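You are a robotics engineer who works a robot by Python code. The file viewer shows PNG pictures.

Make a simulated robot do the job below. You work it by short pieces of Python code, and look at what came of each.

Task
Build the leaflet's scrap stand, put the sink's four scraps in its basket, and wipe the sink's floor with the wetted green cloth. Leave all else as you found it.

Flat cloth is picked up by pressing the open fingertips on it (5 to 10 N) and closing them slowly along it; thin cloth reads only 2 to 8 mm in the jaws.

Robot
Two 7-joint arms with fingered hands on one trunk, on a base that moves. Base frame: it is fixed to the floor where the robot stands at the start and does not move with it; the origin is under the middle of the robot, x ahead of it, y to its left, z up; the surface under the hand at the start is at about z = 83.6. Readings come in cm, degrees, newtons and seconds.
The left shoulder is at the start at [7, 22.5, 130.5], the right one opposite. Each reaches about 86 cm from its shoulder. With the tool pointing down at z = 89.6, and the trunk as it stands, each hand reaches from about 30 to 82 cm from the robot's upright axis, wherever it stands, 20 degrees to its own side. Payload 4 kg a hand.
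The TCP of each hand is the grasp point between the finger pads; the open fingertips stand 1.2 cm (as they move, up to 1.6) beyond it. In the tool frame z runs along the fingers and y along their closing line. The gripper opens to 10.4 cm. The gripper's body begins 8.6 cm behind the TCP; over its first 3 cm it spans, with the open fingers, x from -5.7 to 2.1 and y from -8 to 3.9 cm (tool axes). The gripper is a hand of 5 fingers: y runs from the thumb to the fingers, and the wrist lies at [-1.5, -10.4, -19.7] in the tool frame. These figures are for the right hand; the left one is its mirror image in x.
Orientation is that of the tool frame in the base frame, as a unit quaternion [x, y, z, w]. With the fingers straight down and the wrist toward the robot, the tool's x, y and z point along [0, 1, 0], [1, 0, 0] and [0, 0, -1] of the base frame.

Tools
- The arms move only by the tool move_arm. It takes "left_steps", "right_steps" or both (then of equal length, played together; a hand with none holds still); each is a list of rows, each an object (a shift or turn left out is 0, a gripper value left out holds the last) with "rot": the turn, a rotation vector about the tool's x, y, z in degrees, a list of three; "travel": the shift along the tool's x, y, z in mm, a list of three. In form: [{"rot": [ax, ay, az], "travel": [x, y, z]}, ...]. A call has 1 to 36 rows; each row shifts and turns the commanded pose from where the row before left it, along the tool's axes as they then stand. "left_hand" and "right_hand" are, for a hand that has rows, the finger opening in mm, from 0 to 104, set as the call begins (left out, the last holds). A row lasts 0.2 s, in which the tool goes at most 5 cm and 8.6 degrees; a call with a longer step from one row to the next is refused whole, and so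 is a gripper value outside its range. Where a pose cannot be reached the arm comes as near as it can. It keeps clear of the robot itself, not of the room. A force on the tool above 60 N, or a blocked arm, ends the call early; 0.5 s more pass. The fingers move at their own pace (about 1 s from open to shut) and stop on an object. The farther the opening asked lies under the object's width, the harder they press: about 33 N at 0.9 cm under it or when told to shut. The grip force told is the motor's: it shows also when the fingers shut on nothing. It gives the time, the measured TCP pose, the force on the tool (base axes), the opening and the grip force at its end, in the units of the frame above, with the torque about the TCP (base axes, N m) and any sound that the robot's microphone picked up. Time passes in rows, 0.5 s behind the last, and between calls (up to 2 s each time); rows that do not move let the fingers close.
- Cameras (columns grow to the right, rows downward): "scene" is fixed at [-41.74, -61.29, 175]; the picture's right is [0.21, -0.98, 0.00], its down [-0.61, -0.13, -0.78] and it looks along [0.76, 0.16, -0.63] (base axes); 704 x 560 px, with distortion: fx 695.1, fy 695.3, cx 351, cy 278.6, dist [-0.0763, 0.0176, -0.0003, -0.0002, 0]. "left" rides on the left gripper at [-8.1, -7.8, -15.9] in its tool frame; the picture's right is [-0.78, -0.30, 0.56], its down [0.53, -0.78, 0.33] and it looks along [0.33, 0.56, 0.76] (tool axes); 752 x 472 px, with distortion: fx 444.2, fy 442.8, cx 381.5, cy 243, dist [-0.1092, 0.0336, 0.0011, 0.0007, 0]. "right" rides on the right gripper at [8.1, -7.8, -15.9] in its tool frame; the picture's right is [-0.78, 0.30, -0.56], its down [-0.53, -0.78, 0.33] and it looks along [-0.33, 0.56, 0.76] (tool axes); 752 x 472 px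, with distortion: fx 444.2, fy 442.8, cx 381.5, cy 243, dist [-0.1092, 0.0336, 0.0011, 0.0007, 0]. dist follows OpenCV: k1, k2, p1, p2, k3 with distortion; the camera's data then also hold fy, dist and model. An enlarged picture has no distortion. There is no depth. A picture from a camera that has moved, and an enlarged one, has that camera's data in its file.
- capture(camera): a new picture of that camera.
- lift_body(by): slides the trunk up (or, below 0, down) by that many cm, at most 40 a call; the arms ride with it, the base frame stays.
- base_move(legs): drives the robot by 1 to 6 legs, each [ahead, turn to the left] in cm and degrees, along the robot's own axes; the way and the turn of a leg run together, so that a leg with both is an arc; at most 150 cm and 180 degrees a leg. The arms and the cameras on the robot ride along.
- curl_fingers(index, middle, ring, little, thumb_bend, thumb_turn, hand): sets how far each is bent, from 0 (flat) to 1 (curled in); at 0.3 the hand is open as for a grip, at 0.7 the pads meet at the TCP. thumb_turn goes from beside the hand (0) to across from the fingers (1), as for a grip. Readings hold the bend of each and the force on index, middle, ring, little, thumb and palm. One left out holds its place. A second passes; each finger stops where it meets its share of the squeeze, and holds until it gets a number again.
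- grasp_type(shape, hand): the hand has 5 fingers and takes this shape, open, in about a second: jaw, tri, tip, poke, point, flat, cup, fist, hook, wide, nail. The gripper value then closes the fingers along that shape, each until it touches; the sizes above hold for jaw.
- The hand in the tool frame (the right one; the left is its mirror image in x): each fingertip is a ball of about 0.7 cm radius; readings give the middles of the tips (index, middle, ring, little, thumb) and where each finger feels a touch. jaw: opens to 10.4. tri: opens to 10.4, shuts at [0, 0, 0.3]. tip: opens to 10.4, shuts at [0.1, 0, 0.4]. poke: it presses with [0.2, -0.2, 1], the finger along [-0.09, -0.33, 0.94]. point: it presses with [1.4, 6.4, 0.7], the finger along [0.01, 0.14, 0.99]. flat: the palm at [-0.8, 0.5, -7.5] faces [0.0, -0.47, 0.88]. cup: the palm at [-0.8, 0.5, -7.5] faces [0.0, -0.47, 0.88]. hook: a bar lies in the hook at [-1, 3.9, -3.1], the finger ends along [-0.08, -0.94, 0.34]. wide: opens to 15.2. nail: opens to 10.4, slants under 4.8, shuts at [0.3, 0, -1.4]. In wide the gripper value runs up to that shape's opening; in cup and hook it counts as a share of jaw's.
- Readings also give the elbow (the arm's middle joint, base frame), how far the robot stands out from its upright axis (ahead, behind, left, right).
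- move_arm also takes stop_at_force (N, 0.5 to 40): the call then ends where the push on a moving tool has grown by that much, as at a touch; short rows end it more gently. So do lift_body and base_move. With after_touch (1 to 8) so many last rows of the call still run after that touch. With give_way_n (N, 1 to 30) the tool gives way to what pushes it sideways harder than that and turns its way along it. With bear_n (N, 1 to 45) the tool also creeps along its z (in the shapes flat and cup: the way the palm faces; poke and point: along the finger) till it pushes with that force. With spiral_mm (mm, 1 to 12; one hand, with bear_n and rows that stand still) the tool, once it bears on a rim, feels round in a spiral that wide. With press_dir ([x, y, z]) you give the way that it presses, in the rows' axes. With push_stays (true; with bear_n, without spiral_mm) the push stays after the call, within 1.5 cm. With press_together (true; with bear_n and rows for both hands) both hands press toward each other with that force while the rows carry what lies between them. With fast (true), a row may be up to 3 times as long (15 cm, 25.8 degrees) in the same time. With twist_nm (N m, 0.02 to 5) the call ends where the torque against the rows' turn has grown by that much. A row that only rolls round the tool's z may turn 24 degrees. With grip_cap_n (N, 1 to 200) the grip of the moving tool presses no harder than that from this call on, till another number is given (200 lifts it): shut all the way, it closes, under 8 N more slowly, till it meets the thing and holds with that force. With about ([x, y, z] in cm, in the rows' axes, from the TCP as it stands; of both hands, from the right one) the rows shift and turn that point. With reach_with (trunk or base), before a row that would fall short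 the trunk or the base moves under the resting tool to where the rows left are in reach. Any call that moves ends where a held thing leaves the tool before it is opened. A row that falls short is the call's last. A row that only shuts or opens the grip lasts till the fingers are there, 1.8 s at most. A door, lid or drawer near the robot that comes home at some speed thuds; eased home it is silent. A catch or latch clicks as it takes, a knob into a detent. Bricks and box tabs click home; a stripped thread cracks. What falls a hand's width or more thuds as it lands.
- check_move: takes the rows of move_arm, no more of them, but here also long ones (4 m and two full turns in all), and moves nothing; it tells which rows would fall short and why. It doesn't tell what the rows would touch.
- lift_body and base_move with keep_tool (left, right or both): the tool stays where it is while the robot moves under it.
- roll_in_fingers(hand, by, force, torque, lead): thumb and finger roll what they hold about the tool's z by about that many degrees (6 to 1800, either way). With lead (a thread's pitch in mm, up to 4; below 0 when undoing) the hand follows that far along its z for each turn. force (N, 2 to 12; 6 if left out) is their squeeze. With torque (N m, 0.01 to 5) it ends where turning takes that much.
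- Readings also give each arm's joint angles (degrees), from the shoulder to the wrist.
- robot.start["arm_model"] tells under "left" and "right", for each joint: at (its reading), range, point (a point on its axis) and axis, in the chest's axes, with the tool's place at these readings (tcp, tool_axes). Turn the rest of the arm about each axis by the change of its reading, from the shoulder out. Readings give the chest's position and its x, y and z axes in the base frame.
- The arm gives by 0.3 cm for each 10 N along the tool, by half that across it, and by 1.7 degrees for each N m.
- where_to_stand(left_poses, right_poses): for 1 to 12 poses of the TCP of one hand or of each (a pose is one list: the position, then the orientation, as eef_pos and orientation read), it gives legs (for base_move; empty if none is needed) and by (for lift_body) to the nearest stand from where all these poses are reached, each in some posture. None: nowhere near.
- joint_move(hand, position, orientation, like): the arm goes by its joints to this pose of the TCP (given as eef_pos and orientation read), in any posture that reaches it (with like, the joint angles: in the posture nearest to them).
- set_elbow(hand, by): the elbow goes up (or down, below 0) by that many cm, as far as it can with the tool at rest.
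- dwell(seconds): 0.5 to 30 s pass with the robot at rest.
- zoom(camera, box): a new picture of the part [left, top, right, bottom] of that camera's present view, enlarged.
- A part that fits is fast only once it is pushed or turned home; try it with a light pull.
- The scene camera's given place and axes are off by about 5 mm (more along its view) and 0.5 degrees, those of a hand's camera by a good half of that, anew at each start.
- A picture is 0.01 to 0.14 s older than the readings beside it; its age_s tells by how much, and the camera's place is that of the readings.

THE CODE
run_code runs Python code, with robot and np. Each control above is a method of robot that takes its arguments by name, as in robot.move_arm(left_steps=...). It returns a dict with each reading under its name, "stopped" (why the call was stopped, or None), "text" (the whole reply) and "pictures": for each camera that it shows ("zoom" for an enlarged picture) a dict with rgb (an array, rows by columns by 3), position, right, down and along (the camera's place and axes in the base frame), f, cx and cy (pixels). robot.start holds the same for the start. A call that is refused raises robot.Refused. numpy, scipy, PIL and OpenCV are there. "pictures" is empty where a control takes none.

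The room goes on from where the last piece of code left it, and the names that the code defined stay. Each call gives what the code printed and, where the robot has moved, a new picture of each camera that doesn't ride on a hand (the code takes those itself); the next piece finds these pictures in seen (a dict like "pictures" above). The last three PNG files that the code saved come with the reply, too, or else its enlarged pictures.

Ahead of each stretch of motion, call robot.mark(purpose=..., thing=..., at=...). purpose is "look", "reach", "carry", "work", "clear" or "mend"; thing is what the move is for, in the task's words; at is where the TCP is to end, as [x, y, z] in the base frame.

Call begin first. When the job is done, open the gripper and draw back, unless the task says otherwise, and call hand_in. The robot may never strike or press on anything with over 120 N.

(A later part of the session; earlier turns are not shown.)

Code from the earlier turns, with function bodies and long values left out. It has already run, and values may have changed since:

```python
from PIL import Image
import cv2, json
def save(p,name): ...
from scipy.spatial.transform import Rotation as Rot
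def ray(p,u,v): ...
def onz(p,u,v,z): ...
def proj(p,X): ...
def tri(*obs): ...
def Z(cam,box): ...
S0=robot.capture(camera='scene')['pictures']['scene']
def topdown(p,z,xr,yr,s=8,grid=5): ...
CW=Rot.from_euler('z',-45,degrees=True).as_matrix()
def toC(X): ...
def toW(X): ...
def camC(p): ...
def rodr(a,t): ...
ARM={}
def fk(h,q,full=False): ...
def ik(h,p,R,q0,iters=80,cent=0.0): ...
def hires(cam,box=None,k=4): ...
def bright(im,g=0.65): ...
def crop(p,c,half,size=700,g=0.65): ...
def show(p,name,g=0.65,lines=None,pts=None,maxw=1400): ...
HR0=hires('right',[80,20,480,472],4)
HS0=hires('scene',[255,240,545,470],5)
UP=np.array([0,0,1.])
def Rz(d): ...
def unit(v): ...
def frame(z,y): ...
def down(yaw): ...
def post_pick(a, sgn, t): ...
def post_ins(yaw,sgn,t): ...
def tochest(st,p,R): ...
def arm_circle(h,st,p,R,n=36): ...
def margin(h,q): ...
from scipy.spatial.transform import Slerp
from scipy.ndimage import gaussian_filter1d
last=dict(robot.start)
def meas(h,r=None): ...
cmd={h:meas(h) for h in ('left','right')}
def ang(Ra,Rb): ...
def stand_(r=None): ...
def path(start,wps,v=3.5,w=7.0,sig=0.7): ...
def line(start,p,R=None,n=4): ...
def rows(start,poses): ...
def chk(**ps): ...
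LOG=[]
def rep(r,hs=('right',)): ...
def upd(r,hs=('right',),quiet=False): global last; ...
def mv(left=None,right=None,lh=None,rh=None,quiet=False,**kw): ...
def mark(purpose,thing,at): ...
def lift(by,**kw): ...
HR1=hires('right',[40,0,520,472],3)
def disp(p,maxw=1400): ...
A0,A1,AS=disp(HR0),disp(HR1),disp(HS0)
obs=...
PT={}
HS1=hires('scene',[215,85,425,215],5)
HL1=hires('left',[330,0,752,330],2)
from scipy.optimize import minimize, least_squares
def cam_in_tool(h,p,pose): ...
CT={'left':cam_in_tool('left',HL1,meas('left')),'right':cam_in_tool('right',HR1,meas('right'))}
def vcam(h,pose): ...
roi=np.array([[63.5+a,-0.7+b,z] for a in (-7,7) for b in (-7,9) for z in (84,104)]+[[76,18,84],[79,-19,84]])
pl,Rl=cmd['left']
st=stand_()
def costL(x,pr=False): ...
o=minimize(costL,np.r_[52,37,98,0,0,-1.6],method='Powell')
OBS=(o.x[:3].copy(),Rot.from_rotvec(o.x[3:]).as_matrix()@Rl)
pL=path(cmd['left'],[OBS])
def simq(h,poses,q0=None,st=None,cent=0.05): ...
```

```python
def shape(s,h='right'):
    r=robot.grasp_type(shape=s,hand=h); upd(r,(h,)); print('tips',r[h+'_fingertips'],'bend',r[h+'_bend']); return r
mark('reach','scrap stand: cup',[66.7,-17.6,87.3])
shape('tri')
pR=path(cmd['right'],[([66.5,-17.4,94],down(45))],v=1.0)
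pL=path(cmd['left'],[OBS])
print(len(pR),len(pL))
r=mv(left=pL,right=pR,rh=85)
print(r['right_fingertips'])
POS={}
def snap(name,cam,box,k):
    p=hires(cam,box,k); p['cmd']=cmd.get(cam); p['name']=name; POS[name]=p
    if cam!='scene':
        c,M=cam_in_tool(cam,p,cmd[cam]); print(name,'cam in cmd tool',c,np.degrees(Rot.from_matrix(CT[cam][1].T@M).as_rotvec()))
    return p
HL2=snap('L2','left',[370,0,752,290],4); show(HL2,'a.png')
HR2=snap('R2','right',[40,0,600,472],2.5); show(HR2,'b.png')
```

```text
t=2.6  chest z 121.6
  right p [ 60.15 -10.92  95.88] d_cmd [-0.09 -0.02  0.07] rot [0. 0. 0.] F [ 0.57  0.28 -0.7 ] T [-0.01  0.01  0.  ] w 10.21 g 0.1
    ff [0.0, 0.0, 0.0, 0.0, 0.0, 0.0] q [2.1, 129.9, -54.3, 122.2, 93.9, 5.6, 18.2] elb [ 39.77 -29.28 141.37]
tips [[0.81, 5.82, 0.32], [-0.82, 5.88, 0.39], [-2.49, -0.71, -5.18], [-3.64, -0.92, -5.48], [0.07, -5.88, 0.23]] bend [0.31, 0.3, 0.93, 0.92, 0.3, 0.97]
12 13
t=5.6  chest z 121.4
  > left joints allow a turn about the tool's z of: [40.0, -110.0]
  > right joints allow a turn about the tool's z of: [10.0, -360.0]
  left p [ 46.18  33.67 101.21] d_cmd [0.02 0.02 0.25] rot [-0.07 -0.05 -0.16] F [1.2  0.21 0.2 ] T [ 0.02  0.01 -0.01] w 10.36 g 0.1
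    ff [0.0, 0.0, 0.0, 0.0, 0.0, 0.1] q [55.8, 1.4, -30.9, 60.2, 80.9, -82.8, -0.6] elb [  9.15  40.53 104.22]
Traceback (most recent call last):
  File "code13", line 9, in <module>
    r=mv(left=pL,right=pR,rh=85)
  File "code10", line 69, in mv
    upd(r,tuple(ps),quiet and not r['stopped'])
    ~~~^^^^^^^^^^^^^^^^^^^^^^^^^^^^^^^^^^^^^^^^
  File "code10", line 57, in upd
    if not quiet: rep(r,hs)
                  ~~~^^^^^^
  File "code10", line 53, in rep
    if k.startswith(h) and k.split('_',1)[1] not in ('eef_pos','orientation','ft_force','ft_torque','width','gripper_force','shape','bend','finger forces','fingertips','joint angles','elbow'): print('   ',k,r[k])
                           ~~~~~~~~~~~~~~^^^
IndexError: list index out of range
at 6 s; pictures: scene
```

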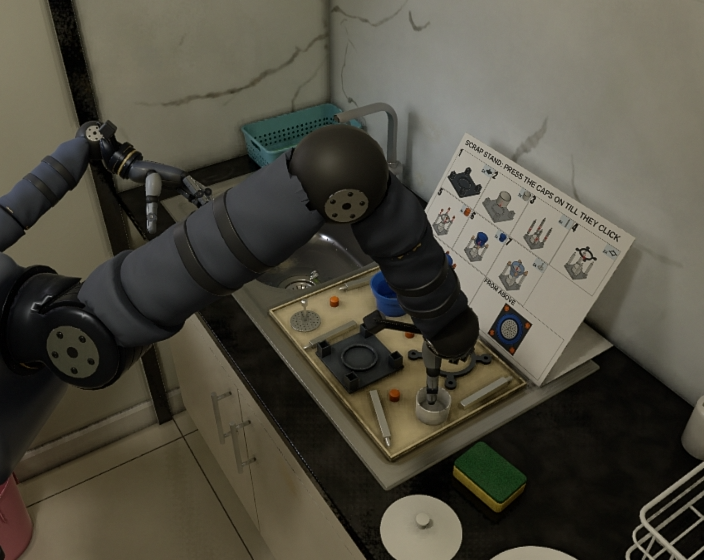

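```python
def rep(r,hs=('right',)):
    print('t=%.1f'%r['time_s'],'STOPPED: %s'%r['stopped'] if r['stopped'] else '', 'chest z %.1f'%r['chest position'][2])
    std=tuple(h+'_'+k+':' for h in ('left','right') for k in ('eef_pos','orientation','ft_force','ft_torque','width','gripper_force','shape','bend','finger forces','fingertips','joint angles','elbow'))+('time_s','trunk travel','robot x','stands out','chest ')
    for ln in r['text'].split('\n'):
        if ln.strip() and not ln.startswith(std): print('  >',ln)
    for h in hs:
        p,R=meas(h,r)
        print(' ',h,'p',p,'d_cmd',p-cmd[h][0],'rot',np.degrees(Rot.from_matrix(R@cmd[h][1].T).as_rotvec()),'F',toC(r[h+'_ft_force']),'T',toC(r[h+'_ft_torque']),'w',r[h+'_width'],'g',r[h+'_gripper_force'])
        print('    ff',r[h+'_finger forces'],'q',r[h+'_joint angles'],'elb',toC(r[h+'_elbow']))
rep(last,('left','right')); print(last['right_fingertips'])
POS={}
def snap(name,cam,box,k):
    p=hires(cam,box,k); p['cmd']=cmd.get(cam); p['name']=name; POS[name]=p
    if cam!='scene':
        c,M=cam_in_tool(cam,p,cmd[cam]); print(name,'cam in cmd tool',c,np.degrees(Rot.from_matrix(CT[cam][1].T@M).as_rotvec()),'in read tool',cam_in_tool(cam,p,meas(cam))[0])
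    return p
HL2=snap('L2','left',[370,0,752,290],4); show(HL2,'a.png')
HR2=snap('R2','right',[40,0,600,472],2.5); show(HR2,'b.png')
HS2=snap('S2','scene',[255,240,545,470],5); show(HS2,'c.png')
```

```text
t=5.6  chest z 121.4
  > left joints allow a turn about the tool's z of: [40.0, -110.0]
  > right joints allow a turn about the tool's z of: [10.0, -360.0]
  left p [ 46.18  33.67 101.21] d_cmd [0.02 0.02 0.25] rot [-0.07 -0.05 -0.16] F [1.2  0.21 0.2 ] T [ 0.02  0.01 -0.01] w 10.36 g 0.1
    ff [0.0, 0.0, 0.0, 0.0, 0.0, 0.1] q [55.8, 1.4, -30.9, 60.2, 80.9, -82.8, -0.6] elb [  9.15  40.53 104.22]
  right p [ 66.33 -17.42  94.07] d_cmd [-0.17 -0.02  0.07] rot [0.   0.   0.16] F [-0.28  0.14 -0.7 ] T [-0.01  0.01  0.01] w 8.48 g 0.1
    ff [0.1, 0.0, 0.0, 0.0, 0.0, 0.0] q [-17.2, 130.8, -55.2, 104.1, 67.7, 26.5, 48.8] elb [ 44.16 -24.16 140.64]
[[0.79, 4.91, 0.38], [-0.8, 4.88, 0.41], [-2.47, -0.69, -5.61], [-3.66, -0.81, -6.13], [-0.02, -5.04, 0.31]]
L2 cam in cmd tool [ -8.1   -7.86 -16.08] [-0.06  0.18  0.16] in read tool [ -7.96  -7.88 -15.88]
R2 cam in cmd tool [  8.14  -8.05 -15.84] [-0.02 -0.1  -0.07] in read tool [  8.05  -7.89 -15.77]
at 6 s; pictures: a.png, b.png, c.png
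```

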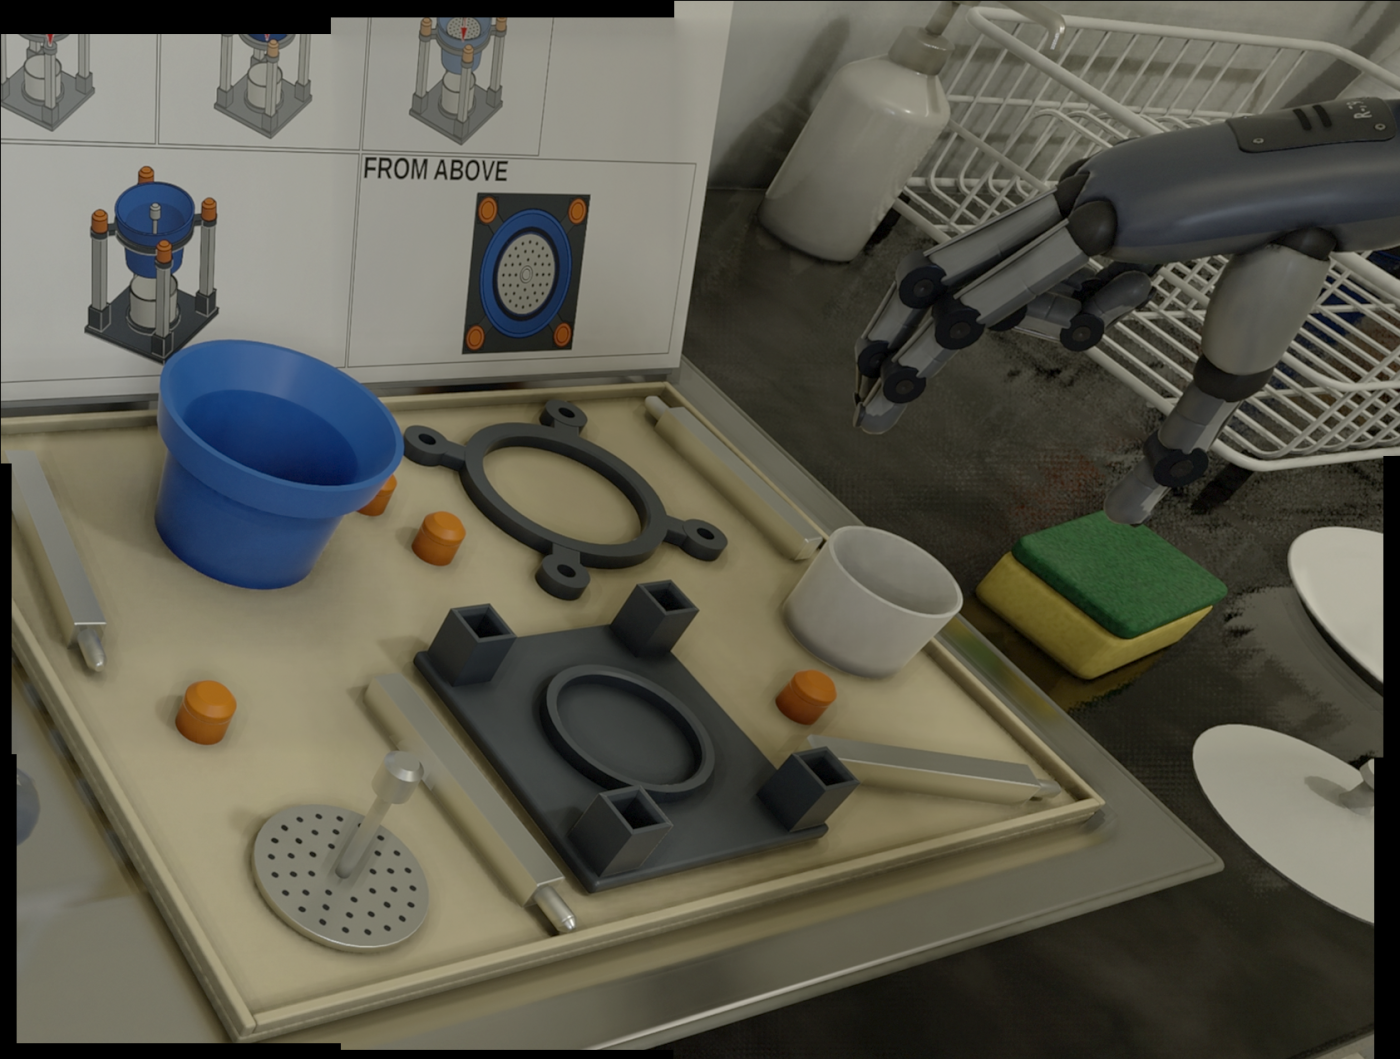

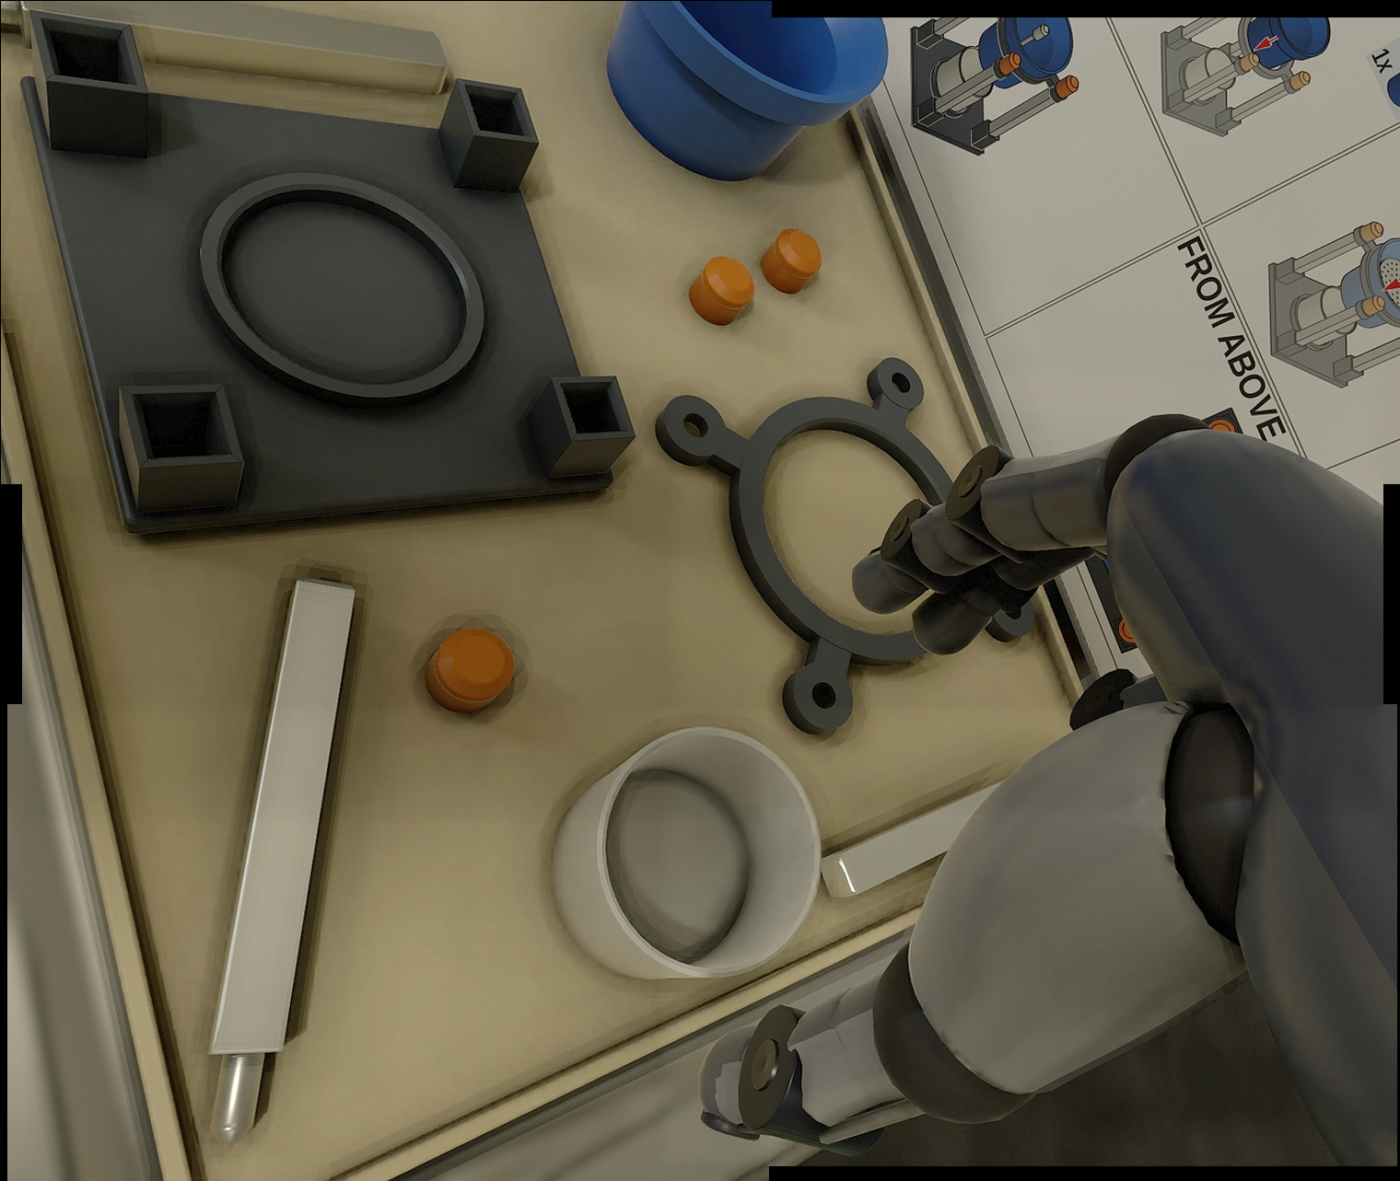

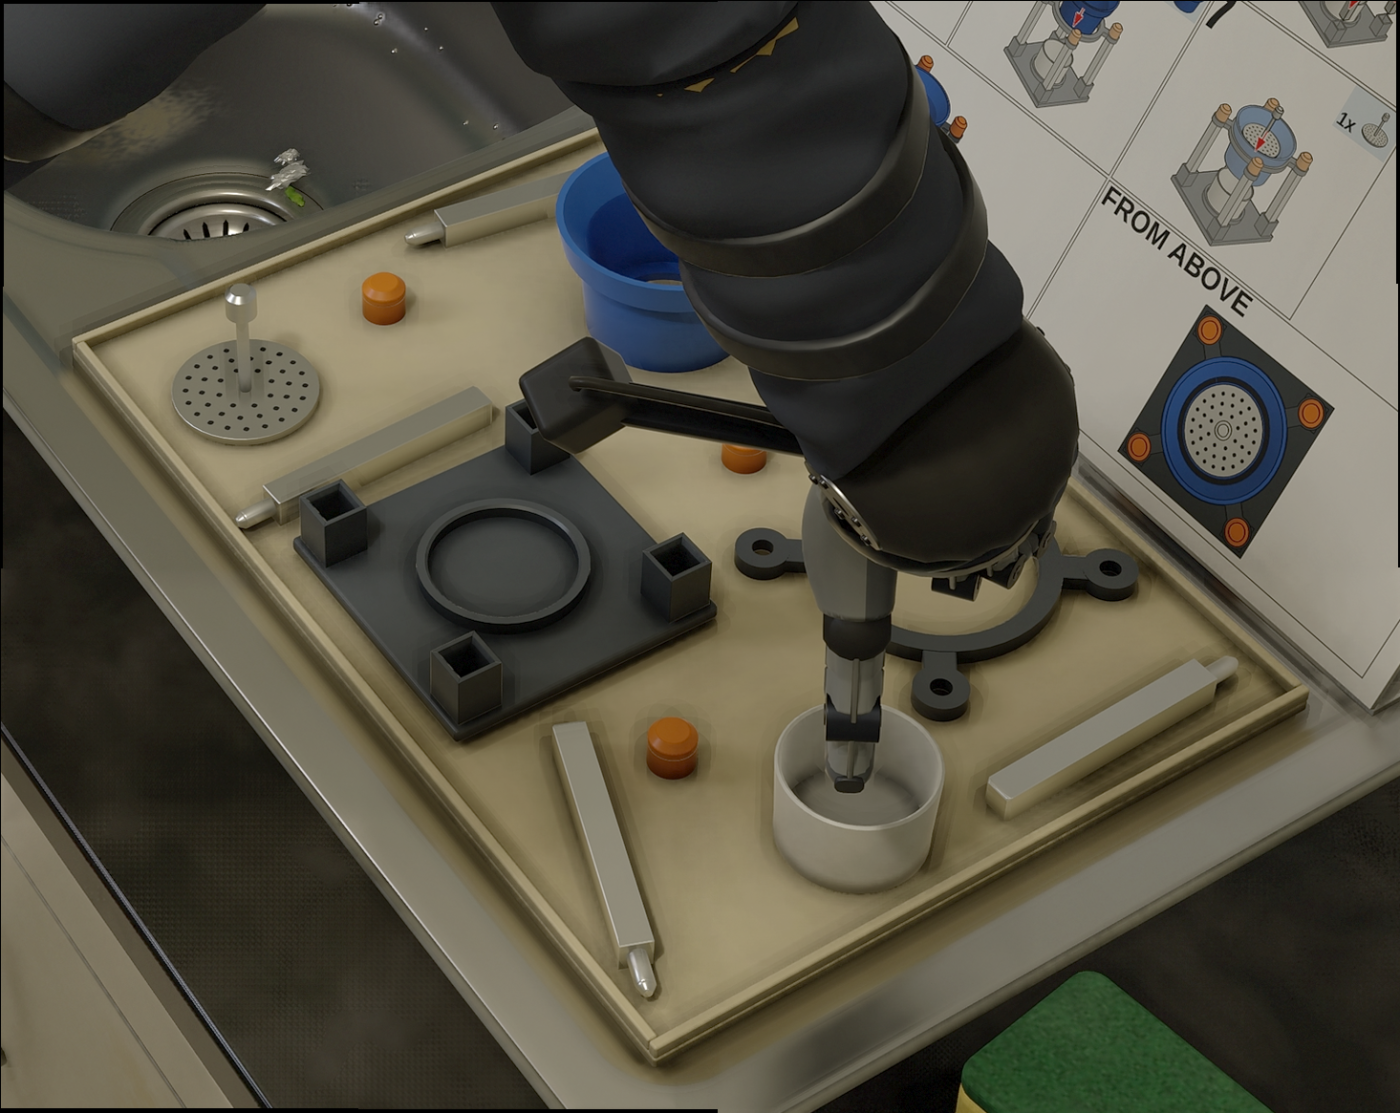

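```python
A2,AL=disp(HR2),disp(HL2)
HR0['cam']='right'
VIEW={'A0':A0,'A1':A1,'A2':A2,'AL':AL,'AS':AS}
OB={k:{} for k in VIEW}
for k,o in obs.items():
    for vn,uv in zip(('A0','A1','AS'),o):
        if uv is not None: OB[vn][k]=uv
OB['AL'].update(FL_bl=(599,792),FL_br=(645,786),FL_fr=(672,824),FL_fl=(624,832),BL_bl=(449,607),BL_br=(491,604),BL_fr=(516,636),BL_fl=(473,641),BR_bl=(636,583),BR_br=(673,580),BR_fr=(698,608),BR_fl=(660,613),FR_bl=(793,752),FR_br=(831,747),FR_fr=(859,782),FR_fl=(820,789),
 hole1=(566,571),hole2=(427,438),hole3=(566,412),hole4=(705,533),P1sl=(538,884),P1sr=(564,879),P2sl=(74,625),P2sr=(105,623),P1tip=(573,930),P2tip=(99,671),P3sf=(1042,785),P3sb=(1031,765),P4sl=(665,408),P4sr=(684,406),P4fl=(808,542),P4fr=(824,538),
 cap1=(213,695),cap3=(444,523),cap4=(815,683),knob=(404,766),trayFL=(247,1028),trayFR=(1104,802),trayBR=(670,383))
OB['A2'].update(FL_fl=(33,15),FL_bl=(128,22),FL_br=(148,93),FL_fr=(50,88),BL_fl=(458,80),BL_bl=(521,87),BL_br=(539,145),BL_fr=(474,139),BR_fl=(552,378),BR_bl=(616,376),BR_br=(636,436),BR_fr=(571,440),FR_fl=(120,386),FR_bl=(225,384),FR_br=(244,460),FR_fr=(136,468),
 hole1=(696,424),hole2=(901,381),hole4=(824,695),P3sf=(210,1052),P3sb=(284,1050),P3ff=(297,580),P3fb=(354,589),P4fl=(839,858),P4fr=(856,893),cap2=(799,250),cap3=(730,279),cap4=(477,662))
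OB['A0'].update(hole2=(1131,788),hole4=(1054,1164),P3ff=(563,1112),P3fb=(612,1114),cap1=(587,269),cap2=(1024,655),cap3=(953,707),cap4=(725,1178),knob=(357,201),trayFL=(71,99),P1fl=(646,485),P1fr=(660,521))
OB['A1'].update(P3ff=(707,925),P3fb=(757,928),cap1=(706,106),cap2=(1116,500),cap3=(1056,544),cap4=(866,992),P1fl=(771,317),P1fr=(782,353))
OB['AS'].update(hole2=(931,438),hole3=(1110,568),hole4=(941,686),P3sf=(619,948),P3sb=(654,940),P3ff=(553,725),P3fb=(586,722),P4sl=(1198,659),P4sr=(1219,678),P4fl=(988,775),P4fr=(1008,798),cap1=(384,284),cap2=(795,379),cap3=(746,431),cap4=(673,731),knob=(240,290),trayFL=(73,341),trayFR=(652,1051),trayBR=(1308,690),P1fl=(473,387),P1fr=(491,402))
def adj(p,mount,loc=np.zeros(6)):
    """move a camera by errors given in its own axes (cm, deg)"""
    M=np.stack([p['right'],p['down'],p['along']],1); M=Rot.from_matrix(M).as_matrix(); e=np.asarray(mount)+np.asarray(loc)
    q=dict(p); q['position']=p['position']+M@e[:3]; M=M@Rot.from_rotvec(np.radians(e[3:])).as_matrix()
    q['right'],q['down'],q['along']=M[:,0],M[:,1],M[:,2]; return q
names=sorted({k for v in OB.values() for k in v})
X0=np.array([tri(*[(VIEW[v],*OB[v][k]) for v in VIEW if k in OB[v]])[0] for k in names])
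vn=list(VIEW); cams=['right','left','scene']; camof={'A0':0,'A1':0,'A2':0,'AL':1,'AS':2}
sock=[i for i,k in enumerate(names) if k[:3] in('FL_','FR_','BL_','BR_')]
grp=[sock,[names.index('hole%d'%i) for i in (1,2,3,4)],[names.index('cap%d'%i) for i in (1,2,3,4)],[i for i,k in enumerate(names) if k[0]=='P' and 'tip' not in k],[i for i,k in enumerate(names) if k.startswith('tray')]]
cmdz={'A0':np.array([0,0,0.]),'A1':np.array([0,0,-9.]),'A2':np.array([66.5,-17.4,94])-meas('right',robot.start)[0]}
def unpack(x):
    m=x[:18].reshape(3,6); l=x[18:18+6*len(vn)].reshape(-1,6); X=x[18+6*len(vn):].reshape(-1,3); return m,l,X
def res(x):
    m,l,X=unpack(x); r=[]; C={}
    for j,v in enumerate(vn):
        c=C[v]=adj(VIEW[v],m[camof[v]],l[j]); ks=list(OB[v]); r.append(((proj(c,X[[names.index(k) for k in ks]])-np.array([OB[v][k] for k in ks]))/1.2).ravel())
    r.append((m/np.array([[.2]*3+[.2]*3,[.2]*3+[.2]*3,[.4,.4,.8,.5,.5,.5]])).ravel()); r.append((l/np.array([.12]*3+[.12]*3)).ravel())
    for g in grp: r.append((X[g,2]-X[g,2].mean())/0.04)
    for v in ('A1','A2'): r.append((C[v]['position']-C['A0']['position']-cmdz[v])/0.07)
    return np.concatenate(r)
sol=least_squares(res,np.r_[np.zeros(18+6*len(vn)),X0.ravel()],loss='soft_l1')
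m,l,X=unpack(sol.x); print('rms',np.sqrt(np.mean(sol.fun**2)));print(m);print(l)
PT={k:X[i] for i,k in enumerate(names)}
for k in names: print(k,PT[k])
CV={v:adj(VIEW[v],m[camof[v]],l[j]) for j,v in enumerate(vn)}
for v in vn:
    for k,uv in OB[v].items():
        e=proj(CV[v],PT[k])[0]-uv
        if np.abs(e).max()>2.5: print('big',v,k,e)
pr,Rr=meas('right'); tips=pr+np.array(last['right_fingertips'])@Rr.T
def circ(c,r,n=48,R=np.eye(3)): t=np.linspace(0,2*np.pi,n+1); return np.array(c)+r*np.stack([np.cos(t),np.sin(t),0*t],1)@R.T
def ball(p,c,r=0.7):
    d=unit(np.array(c)-p['position']); return circ(c,r,32,frame(d,p['down']))
ims=[]
for v,P_ in (('AL',HL2),('A2',HR2),('AS',HS2)):
    c=adj(P_,m[camof[v]],l[vn.index(v)]); q=crop(c,pr,7,600); ims.append(show(q,None,lines=[ball(q,t) for t in tips[[0,1,4]]]))
Image.fromarray(np.hstack(ims)).save('a.png')
```

```text
rms 1.037686281506761
[[-0.16  0.04  0.05  0.14 -0.04  0.03]
 [ 0.02 -0.05 -0.07 -0.2   0.06  0.06]
 [ 0.46 -0.22  0.02 -0.84 -0.03  0.05]]
[[-0.12  0.04  0.13 -0.06  0.02 -0.06]
 [ 0.07 -0.04 -0.05  0.01 -0.01  0.05]
 [-0.02  0.01 -0.03  0.12 -0.02  0.02]
 [ 0.01 -0.02 -0.03 -0.06  0.02  0.02]
 [ 0.03 -0.02  0.   -0.03 -0.    0.  ]]
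BL_bl [68.47  4.51 87.02]
BL_br [68.42  2.67 87.02]
BL_fl [66.71  4.55 86.97]
BL_fr [66.61  2.69 86.99]
BR_bl [68.39 -4.74 87.  ]
BR_br [68.31 -6.57 87.02]
BR_fl [66.59 -4.68 86.98]
BR_fr [66.52 -6.49 86.99]
FL_bl [59.22  4.57 87.05]
FL_br [59.17  2.7  87.04]
FL_fl [57.46  4.68 86.85]
FL_fr [57.39  2.77 86.98]
FR_bl [59.16 -4.67 87.04]
FR_br [59.12 -6.47 87.02]
FR_fl [57.34 -4.63 87.  ]
FR_fr [57.31 -6.43 86.99]
P1fl [67.22  7.76 85.21]
P1fr [67.23  6.61 85.21]
P1sl [57.44  7.47 85.22]
P1sr [57.43  6.31 85.18]
P1tip [55.8   6.88 84.68]
P2sl [71.91 17.83 85.21]
P2sr [71.68 16.7  85.21]
P2tip [70.24 17.46 84.56]
P3fb [61.02 -9.   85.2 ]
P3ff [59.9  -8.59 85.21]
P3sb [ 57.45 -18.23  85.24]
P3sf [ 56.31 -17.77  85.22]
P4fl [ 71.28 -18.92  85.21]
P4fr [ 71.35 -19.97  85.23]
P4sl [ 81.38 -18.69  85.19]
P4sr [ 81.33 -19.84  85.23]
cap1 [67.37 14.71 85.5 ]
cap2 [78.04  0.98 85.4 ]
cap3 [74.64 -0.34 85.4 ]
cap4 [ 63.17 -11.33  85.4 ]
hole1 [71.85 -5.21 84.74]
hole2 [80.99 -4.03 84.76]
hole3 [ 82.13 -13.19  84.73]
hole4 [ 73.02 -14.33  84.74]
knob [60.   13.38 89.48]
trayBR [ 84.08 -21.67  84.59]
trayFL [55.55 19.56 84.56]
trayFR [ 55.21 -21.32  84.54]
big A0 FR_br [-0.28 -3.33]
big A0 P1fl [2.66 0.29]
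big A1 FL_fr [4.51 1.72]
big A1 FR_br [-0.05  4.15]
big A1 FR_fr [-1.1   3.31]
big A2 FL_bl [2.19 3.38]
big A2 FL_fr [-3.32 -6.5 ]
big A2 BL_fr [ 0.23 -2.67]
big A2 FR_fr [ 3.55 -0.68]
big AL FL_br [-3.68 -1.72]
big AL FL_fl [1.84 4.24]
big AL BR_fl [3.56 1.38]
big AL FR_br [-4.11 -1.68]
big AL FR_fl [5.04 0.61]
big AL P3sb [-2.95 -2.31]
big AS BR_br [ 0.66 -3.73]
big AS BR_fr [ 0.56 -5.07]
big AS FR_fr [ 0.88 -3.32]
big AS P4fl [-0.64  4.92]
big AS cap4 [-0.79  3.29]
big AS knob [-0.88  3.63]
at 6 s; pictures: a.png
```

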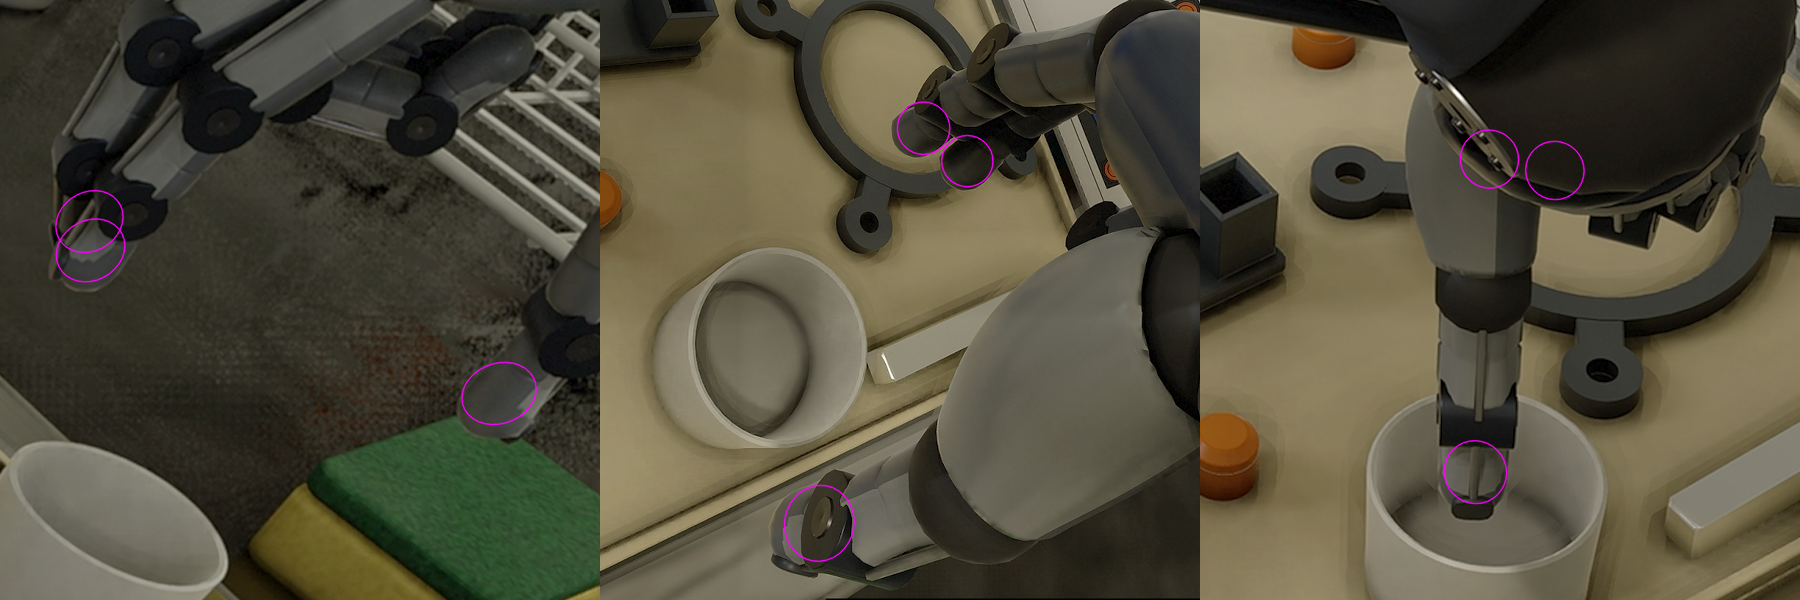

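```python
MOUNT={'right':m[0]+np.mean(l[:3],0)*0,'left':m[1]+l[3],'scene':m[2]+l[4]}
FIX={'A0':adj(HR0,m[0],l[0]),'A1':adj(HR1,m[0],l[1]),'A2':adj(HR2,m[0],l[2]),'AL':adj(HL2,m[1],l[3]),'AS':adj(HS2,m[2],l[4])}
def fitcirc(obs,x0):
    def r(x):
        o=[]
        for p,pts in obs:
            for uv in pts:
                P=onz(p,*uv,x[2]); o.append(np.hypot(*(P[:2]-x[:2]))-x[3])
        return o
    s=least_squares(r,x0); return s.x,np.abs(s.fun).max()
cuptop,e=fitcirc([(CV['A2'],[(597,840),(706,727),(821,860),(712,977),(630,760),(790,778)]),(CV['AL'],[(828,541),(862,526),(963,600),(926,617),(865,596),(920,547)]),(CV['AS'],[(775,762),(860,700),(944,768),(862,831)])],[66.5,-17.5,88,2.8]); print('cup top',cuptop,e)
pring,e=fitcirc([(CV['A2'],[(201,256),(305,172),(484,315),(385,397)]),(CV['A0'],[(459,778),(580,674),(715,802),(600,914)]),(CV['AS'],[(417,558),(505,498),(592,560),(505,623)]),(CV['AL'],[(546,690),(594,664),(714,762),(668,793)])],[63,-1,85,3.1]); print('plate ring outer',pring,e)
pring2,e=fitcirc([(CV['A0'],[(475,780),(582,690),(699,802),(598,899)]),(CV['AS'],[(428,560),(505,507),(581,560),(505,614)])],pring); print('plate ring inner',pring2,e)
bask,e=fitcirc([(CV['A0'],[(854,345),(925,261),(1118,450),(1040,533)]),(CV['A1'],[(973,175),(1028,111),(1213,310),(1140,373)]),(CV['AL'],[(161,378),(232,340),(403,445),(335,489)]),(CV['AS'],[(556,210),(600,266),(680,284)])],[76,9,90,4.2]); print('basket top',bask,e)
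ro,e=fitcirc([(CV['AS'],[(1063,567),(1025,636),(850,487)]),(CV['A0'],[(964,940),(1075,820),(1214,975),(1115,1118)]),(CV['AL'],[(465,455),(515,422),(668,520),(622,556)])],[77,-9,84.75,4.2]); print('ring outer',ro,e)
ri,e=fitcirc([(CV['A0'],[(988,945),(1072,851),(1191,975),(1105,1088)]),(CV['AL'],[(481,460),(522,434),(650,518),(612,545)])],ro); print('ring inner',ri,e)
SOCK={k:np.mean([PT[k+'_'+c] for c in('fl','fr','bl','br')],0) for k in('FL','FR','BL','BR')}; print(SOCK,np.mean(list(SOCK.values()),0))
Ls=[circ(cuptop[:3],cuptop[3]),circ([*cuptop[:2],84],2.62),circ(pring[:3],pring[3]),circ(pring2[:3],pring2[3]),circ(bask[:3],bask[3]),circ([*bask[:2],84],3.1),circ(ro[:3],ro[3]),circ(ri[:3],ri[3])]
show(CV['AL'],'a.png',lines=Ls); show(CV['A2'],'b.png',lines=Ls)
# the leaflet's plane
for nm,o in (('leaf corner inner',[(CV['A0'],1038,231),(CV['A1'],1108,119)]),('leaf corner',[(CV['A0'],1016,216),(CV['A1'],1087,108)]),('leaf cross',[(CV['AL'],361,154),(CV['A2'],1200,226),(CV['AS'],1110,176)]),('leaf right',[(CV['AL'],680,366),(CV['AS'],1372,710)]),('leaf r2',[(CV['AL'],346,366),(CV['A2'],987,338)])):
    print(nm,tri(*o))
```

```text
cup top [ 66.51 -17.44  87.57   2.93] 0.2508969452901697
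plate ring outer [62.89 -0.95 85.4   3.27] 0.06398924813821694
plate ring inner [62.84 -1.02 85.5   2.83] 0.07698208726907563
basket top [76.96  7.98 89.71  4.67] 0.22142237143680266
ring outer [77.01 -9.25 84.71  4.77] 0.0871871604348673
ring inner [77.04 -9.28 84.61  3.9 ] 0.11124376656266177
{'FL': array([58.31,  3.68, 86.98]), 'FR': array([58.23, -5.55, 87.01]), 'BL': array([67.55,  3.61, 87.  ]), 'BR': array([67.45, -5.62, 87.  ])} [62.89 -0.97 87.  ]
leaf corner inner (array([85.98, 17.59, 85.37]), [0.0, 0.0])
leaf corner (array([85.88, 18.7 , 84.7 ]), [0.04, 0.04])
leaf cross (array([90.22, -2.53, 92.77]), [0.06, 0.05, 0.04])
leaf right (array([ 85.39, -23.59,  84.59]), [0.02, 0.02])
leaf r2 (array([85.98, -2.51, 85.23]), [0.01, 0.01])
at 6 s; pictures: a.png, b.png
```

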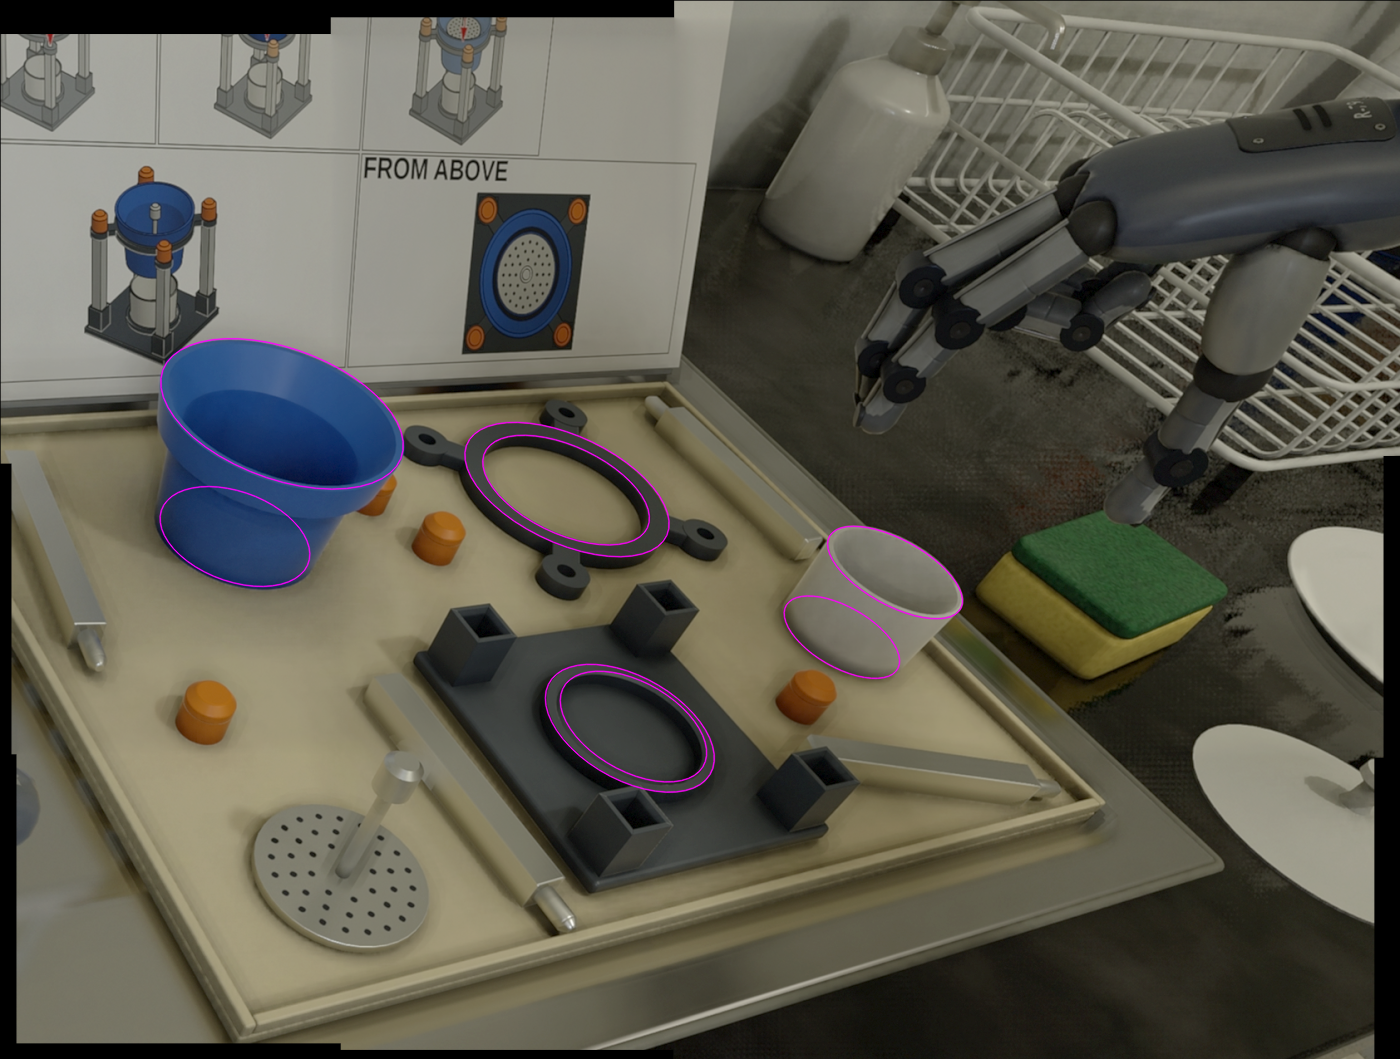

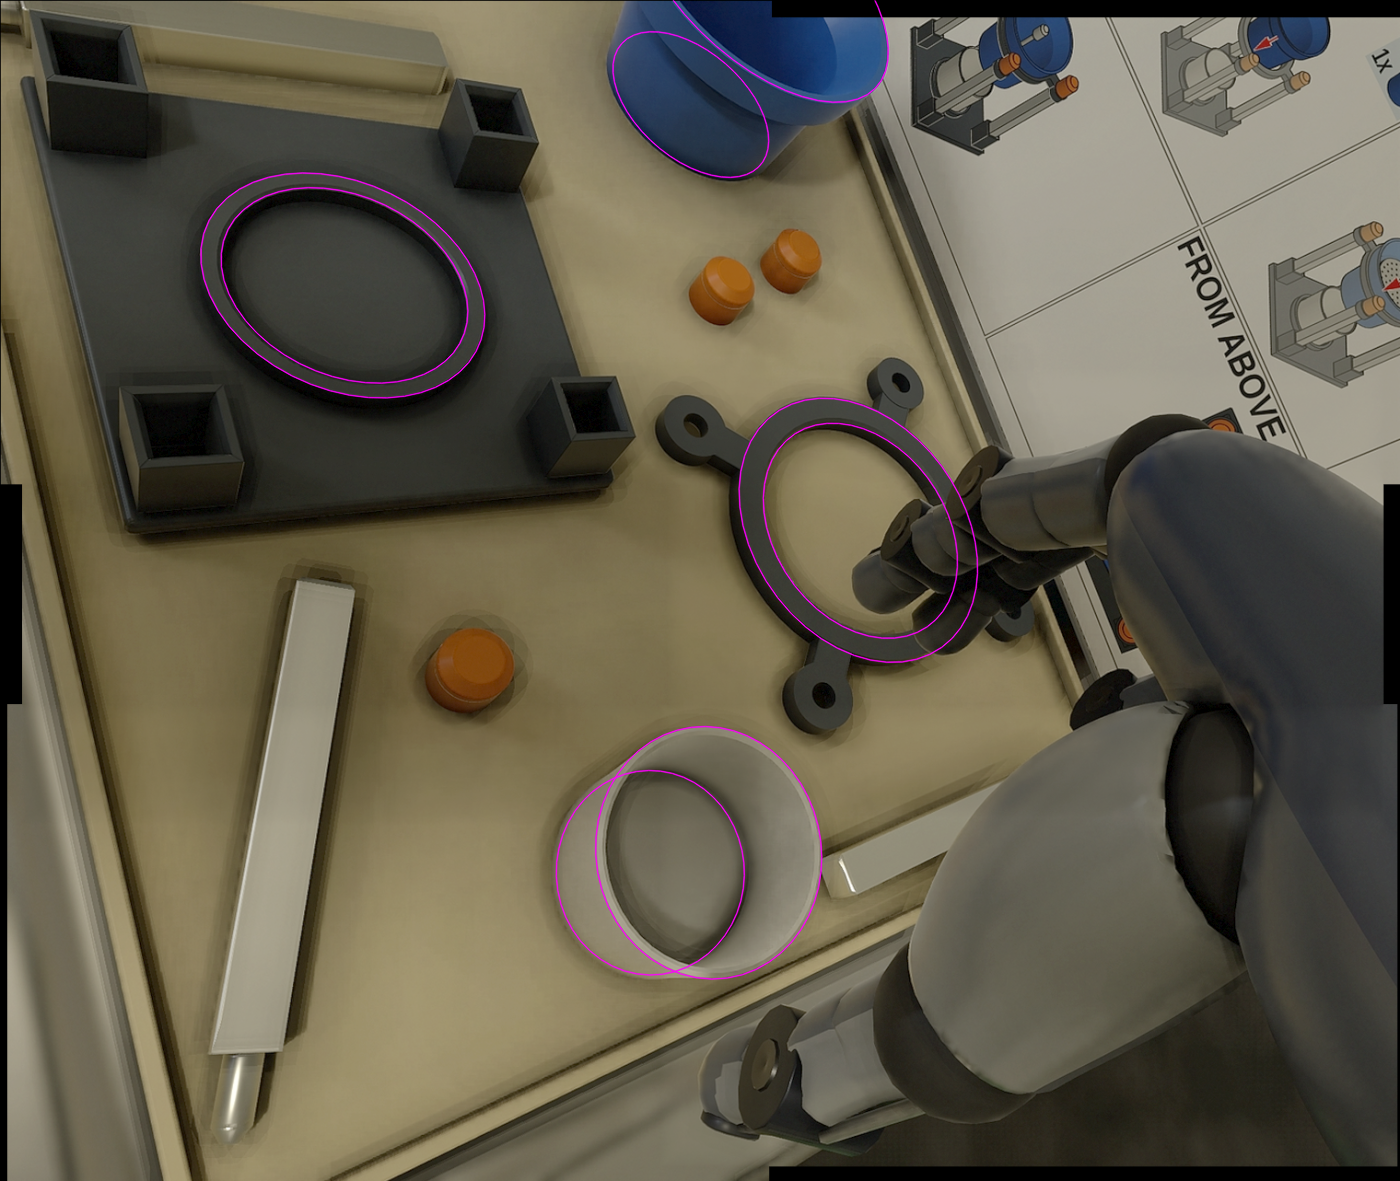

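```python
def hold(h,n): return [cmd[h]]*n
def grip(h,op,n=1,**kw):
    return mv(**{h:hold(h,n),('rh' if h=='right' else 'lh'):op},**kw)
g=np.array([66.62,-17.43,86.9])
mark('reach','scrap stand: cup',g)
r=mv(right=path(cmd['right'],[(g,down(45))],v=2.0),rh=80)
r=grip('right',0,grip_cap_n=10)
print(r['right_fingertips'],r['text'][-300:])
```

```text
t=7.2  chest z 121.4
  > right joints allow a turn about the tool's z of: [0.0, -110.0]
  right p [ 66.5  -17.46  86.98] d_cmd [-0.12 -0.03  0.08] rot [-0.11 -0.11  0.16] F [ 0.57 -0.14  0.1 ] T [-0.03  0.01 -0.01] w 8.19 g 0.1
    ff [0.0, 0.1, 0.0, 0.0, 0.0, 0.0] q [-18.3, 117.4, -50.3, 99.2, 70.2, 19.2, 38.8] elb [ 45.91 -27.97 133.95]
t=9.3  chest z 121.4
  > left_mean force: [0.03, -0.03, 0.04]
  > right_mean force: [-0.01, -0.09, -0.22]
  > right_touch: [[0.71, 2.23, 0.44], [-0.81, 2.26, 0.34], -, -, [0.04, -3.2, 0.32]]
  > right joints allow a turn about the tool's z of: [0.0, -110.0]
  right p [ 66.48 -17.47  86.99] d_cmd [-0.14 -0.04  0.09] rot [0.   0.   0.16] F [-0.21 -0.35 -0.1 ] T [-0.04 -0.03 -0.01] w 4.79 g 10.4
    ff [4.9, 5.1, 0.0, 0.1, 9.9, 0.0] q [-18.2, 117.5, -50.4, 99.3, 70.3, 19.2, 38.8] elb [ 46.03 -28.26 134.32]
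[[0.95, 2.67, 0.42], [-0.94, 2.87, 0.41], [-2.49, -0.71, -5.93], [-3.65, -0.75, -6.57], [0.02, -3.68, 0.29]] right joints allow a turn about the tool's z of: [0.0, -110.0]
trunk travel left (down, up): [-71.0, 23.0]
robot x, y, heading: [-0.06, -0.15, 0.0]
stands out: [67.6, 27.0, 30.8, 66.3]
chest position: [-0.0, -0.05, 121.43]
chest axes: [[1.0, 0.0, -0.0002], [0.0, 1.0, 0.0003], [0.0002, -0.0003, 1.0]]
at 9 s; pictures: scene
```

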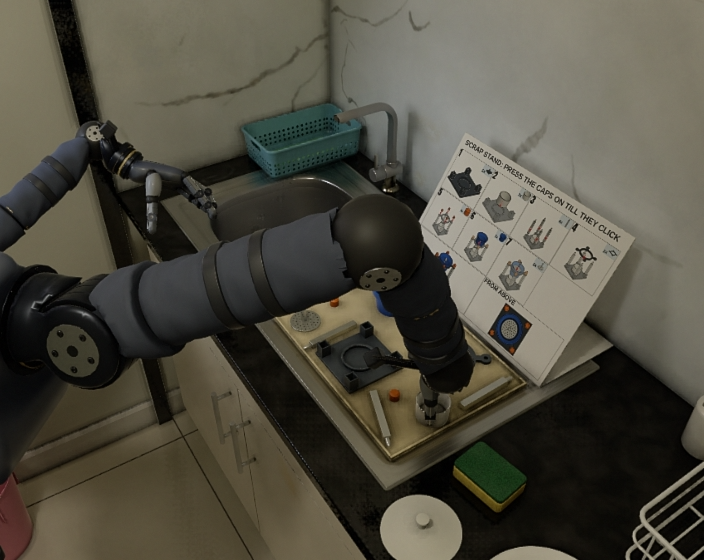

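```python
def look(cam,c,half,k=6,size=700):
    """sharp picture round the 3D point c (counter frame), corrected for the mount"""
    p0=vcam(cam,meas(cam)) if cam!='scene' else camC(S0)
    p0=adj(p0,MOUNT[cam]); c=np.array(c,float)
    d=np.linalg.norm(c-p0['position']); uv=proj(p0,ball(p0,c,half*1.15))
    W,H=(704,560) if cam=='scene' else (752,472)
    box=[max(0,uv[:,0].min()),max(0,uv[:,1].min()),min(W,uv[:,0].max()),min(H,uv[:,1].max())]
    p=hires(cam,box,k); raw=dict(p)
    p=adj(p,MOUNT[cam]); p['raw']=raw; p['pose']=meas(cam) if cam!='scene' else None; p['cmd']=cmd.get(cam)
    return p
def panel(ps,c,half,name='a.png',size=700,lines=None,pts=None,g=0.65):
    qs=[crop(p,c,half,size) for p in ps]
    Image.fromarray(np.hstack([show(q,None,g=g,lines=lines(q) if callable(lines) else lines,pts=pts,maxw=5000) for q in qs])).save(name); return qs
def tipsW(h='right'):
    p,R=meas(h); return p+np.array(last[h+'_fingertips'])@R.T
c=[66.5,-17.4,86.5]
a=look('left',c,5); b=look('right',c,5,k=3)
qs=panel([a,b],c,5,lines=lambda q:[circ(cuptop[:3],cuptop[3]),circ([*cuptop[:2],84],2.62)]+[(ball(q,t),(0,255,0)) for t in tipsW()[[0,1,4]]])
```

```text
at 9 s; pictures: a.png
```

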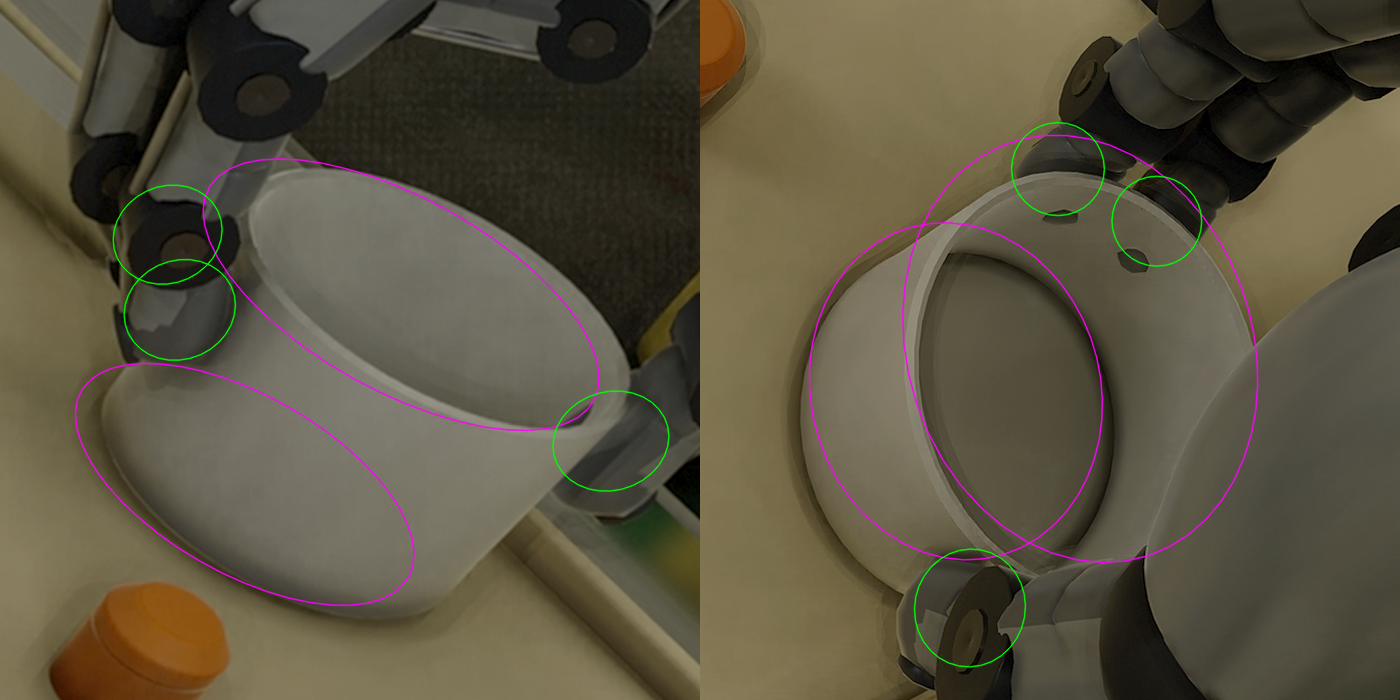

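```python
mark('carry','scrap stand: cup',[63,-0.5,87.7])
p=path(cmd['right'],[(g+UP*5,down(50)),([63,-0.49,92],down(88)),([63,-0.49,88.9],down(90),0.5)])
print(chk(right=p)['text'][:200])
r=mv(right=p)
c=[62.88,-0.97,86.5]
a=look('left',c,6); b=look('right',c,6,k=3)
qs=panel([a,b],c,5,lines=lambda q:[circ(pring[:3],pring[3]),(circ([62.88,-0.97,89.55],2.93),(0,255,0)),(circ([62.88,-0.97,86],2.62),(0,255,0))])
```

```text
every row is in reach
right fingertips at the last pose, as now bent (base frame): [[45.4, -42.3, 88.5], [46.7, -43.5, 88.5], [45.4, -47.1, 94.9], [46.1, -47.9, 95.5], [41.5, -47.5, 88.6]]
t=11.9  chest z 121.4
  > right_touch: [[0.71, 2.21, 0.38], [-0.76, 2.25, 0.36], -, -, [0.01, -3.22, 0.32]]
  > right joints allow a turn about the tool's z of: [190.0, -90.0]
  right p [62.85 -0.56 88.8 ] d_cmd [-0.15 -0.07 -0.1 ] rot [ 0.19 -0.17 -0.18] F [ 0.   -0.71 -0.4 ] T [0.03 0.01 0.01] w 4.74 g 9.8
    ff [5.0, 5.1, 0.1, 0.0, 10.0, 0.1] q [-44.6, 132.0, -20.5, 97.1, 44.4, 33.5, 46.1] elb [ 50.22 -16.89 135.43]
at 12 s; pictures: scene, a.png
```

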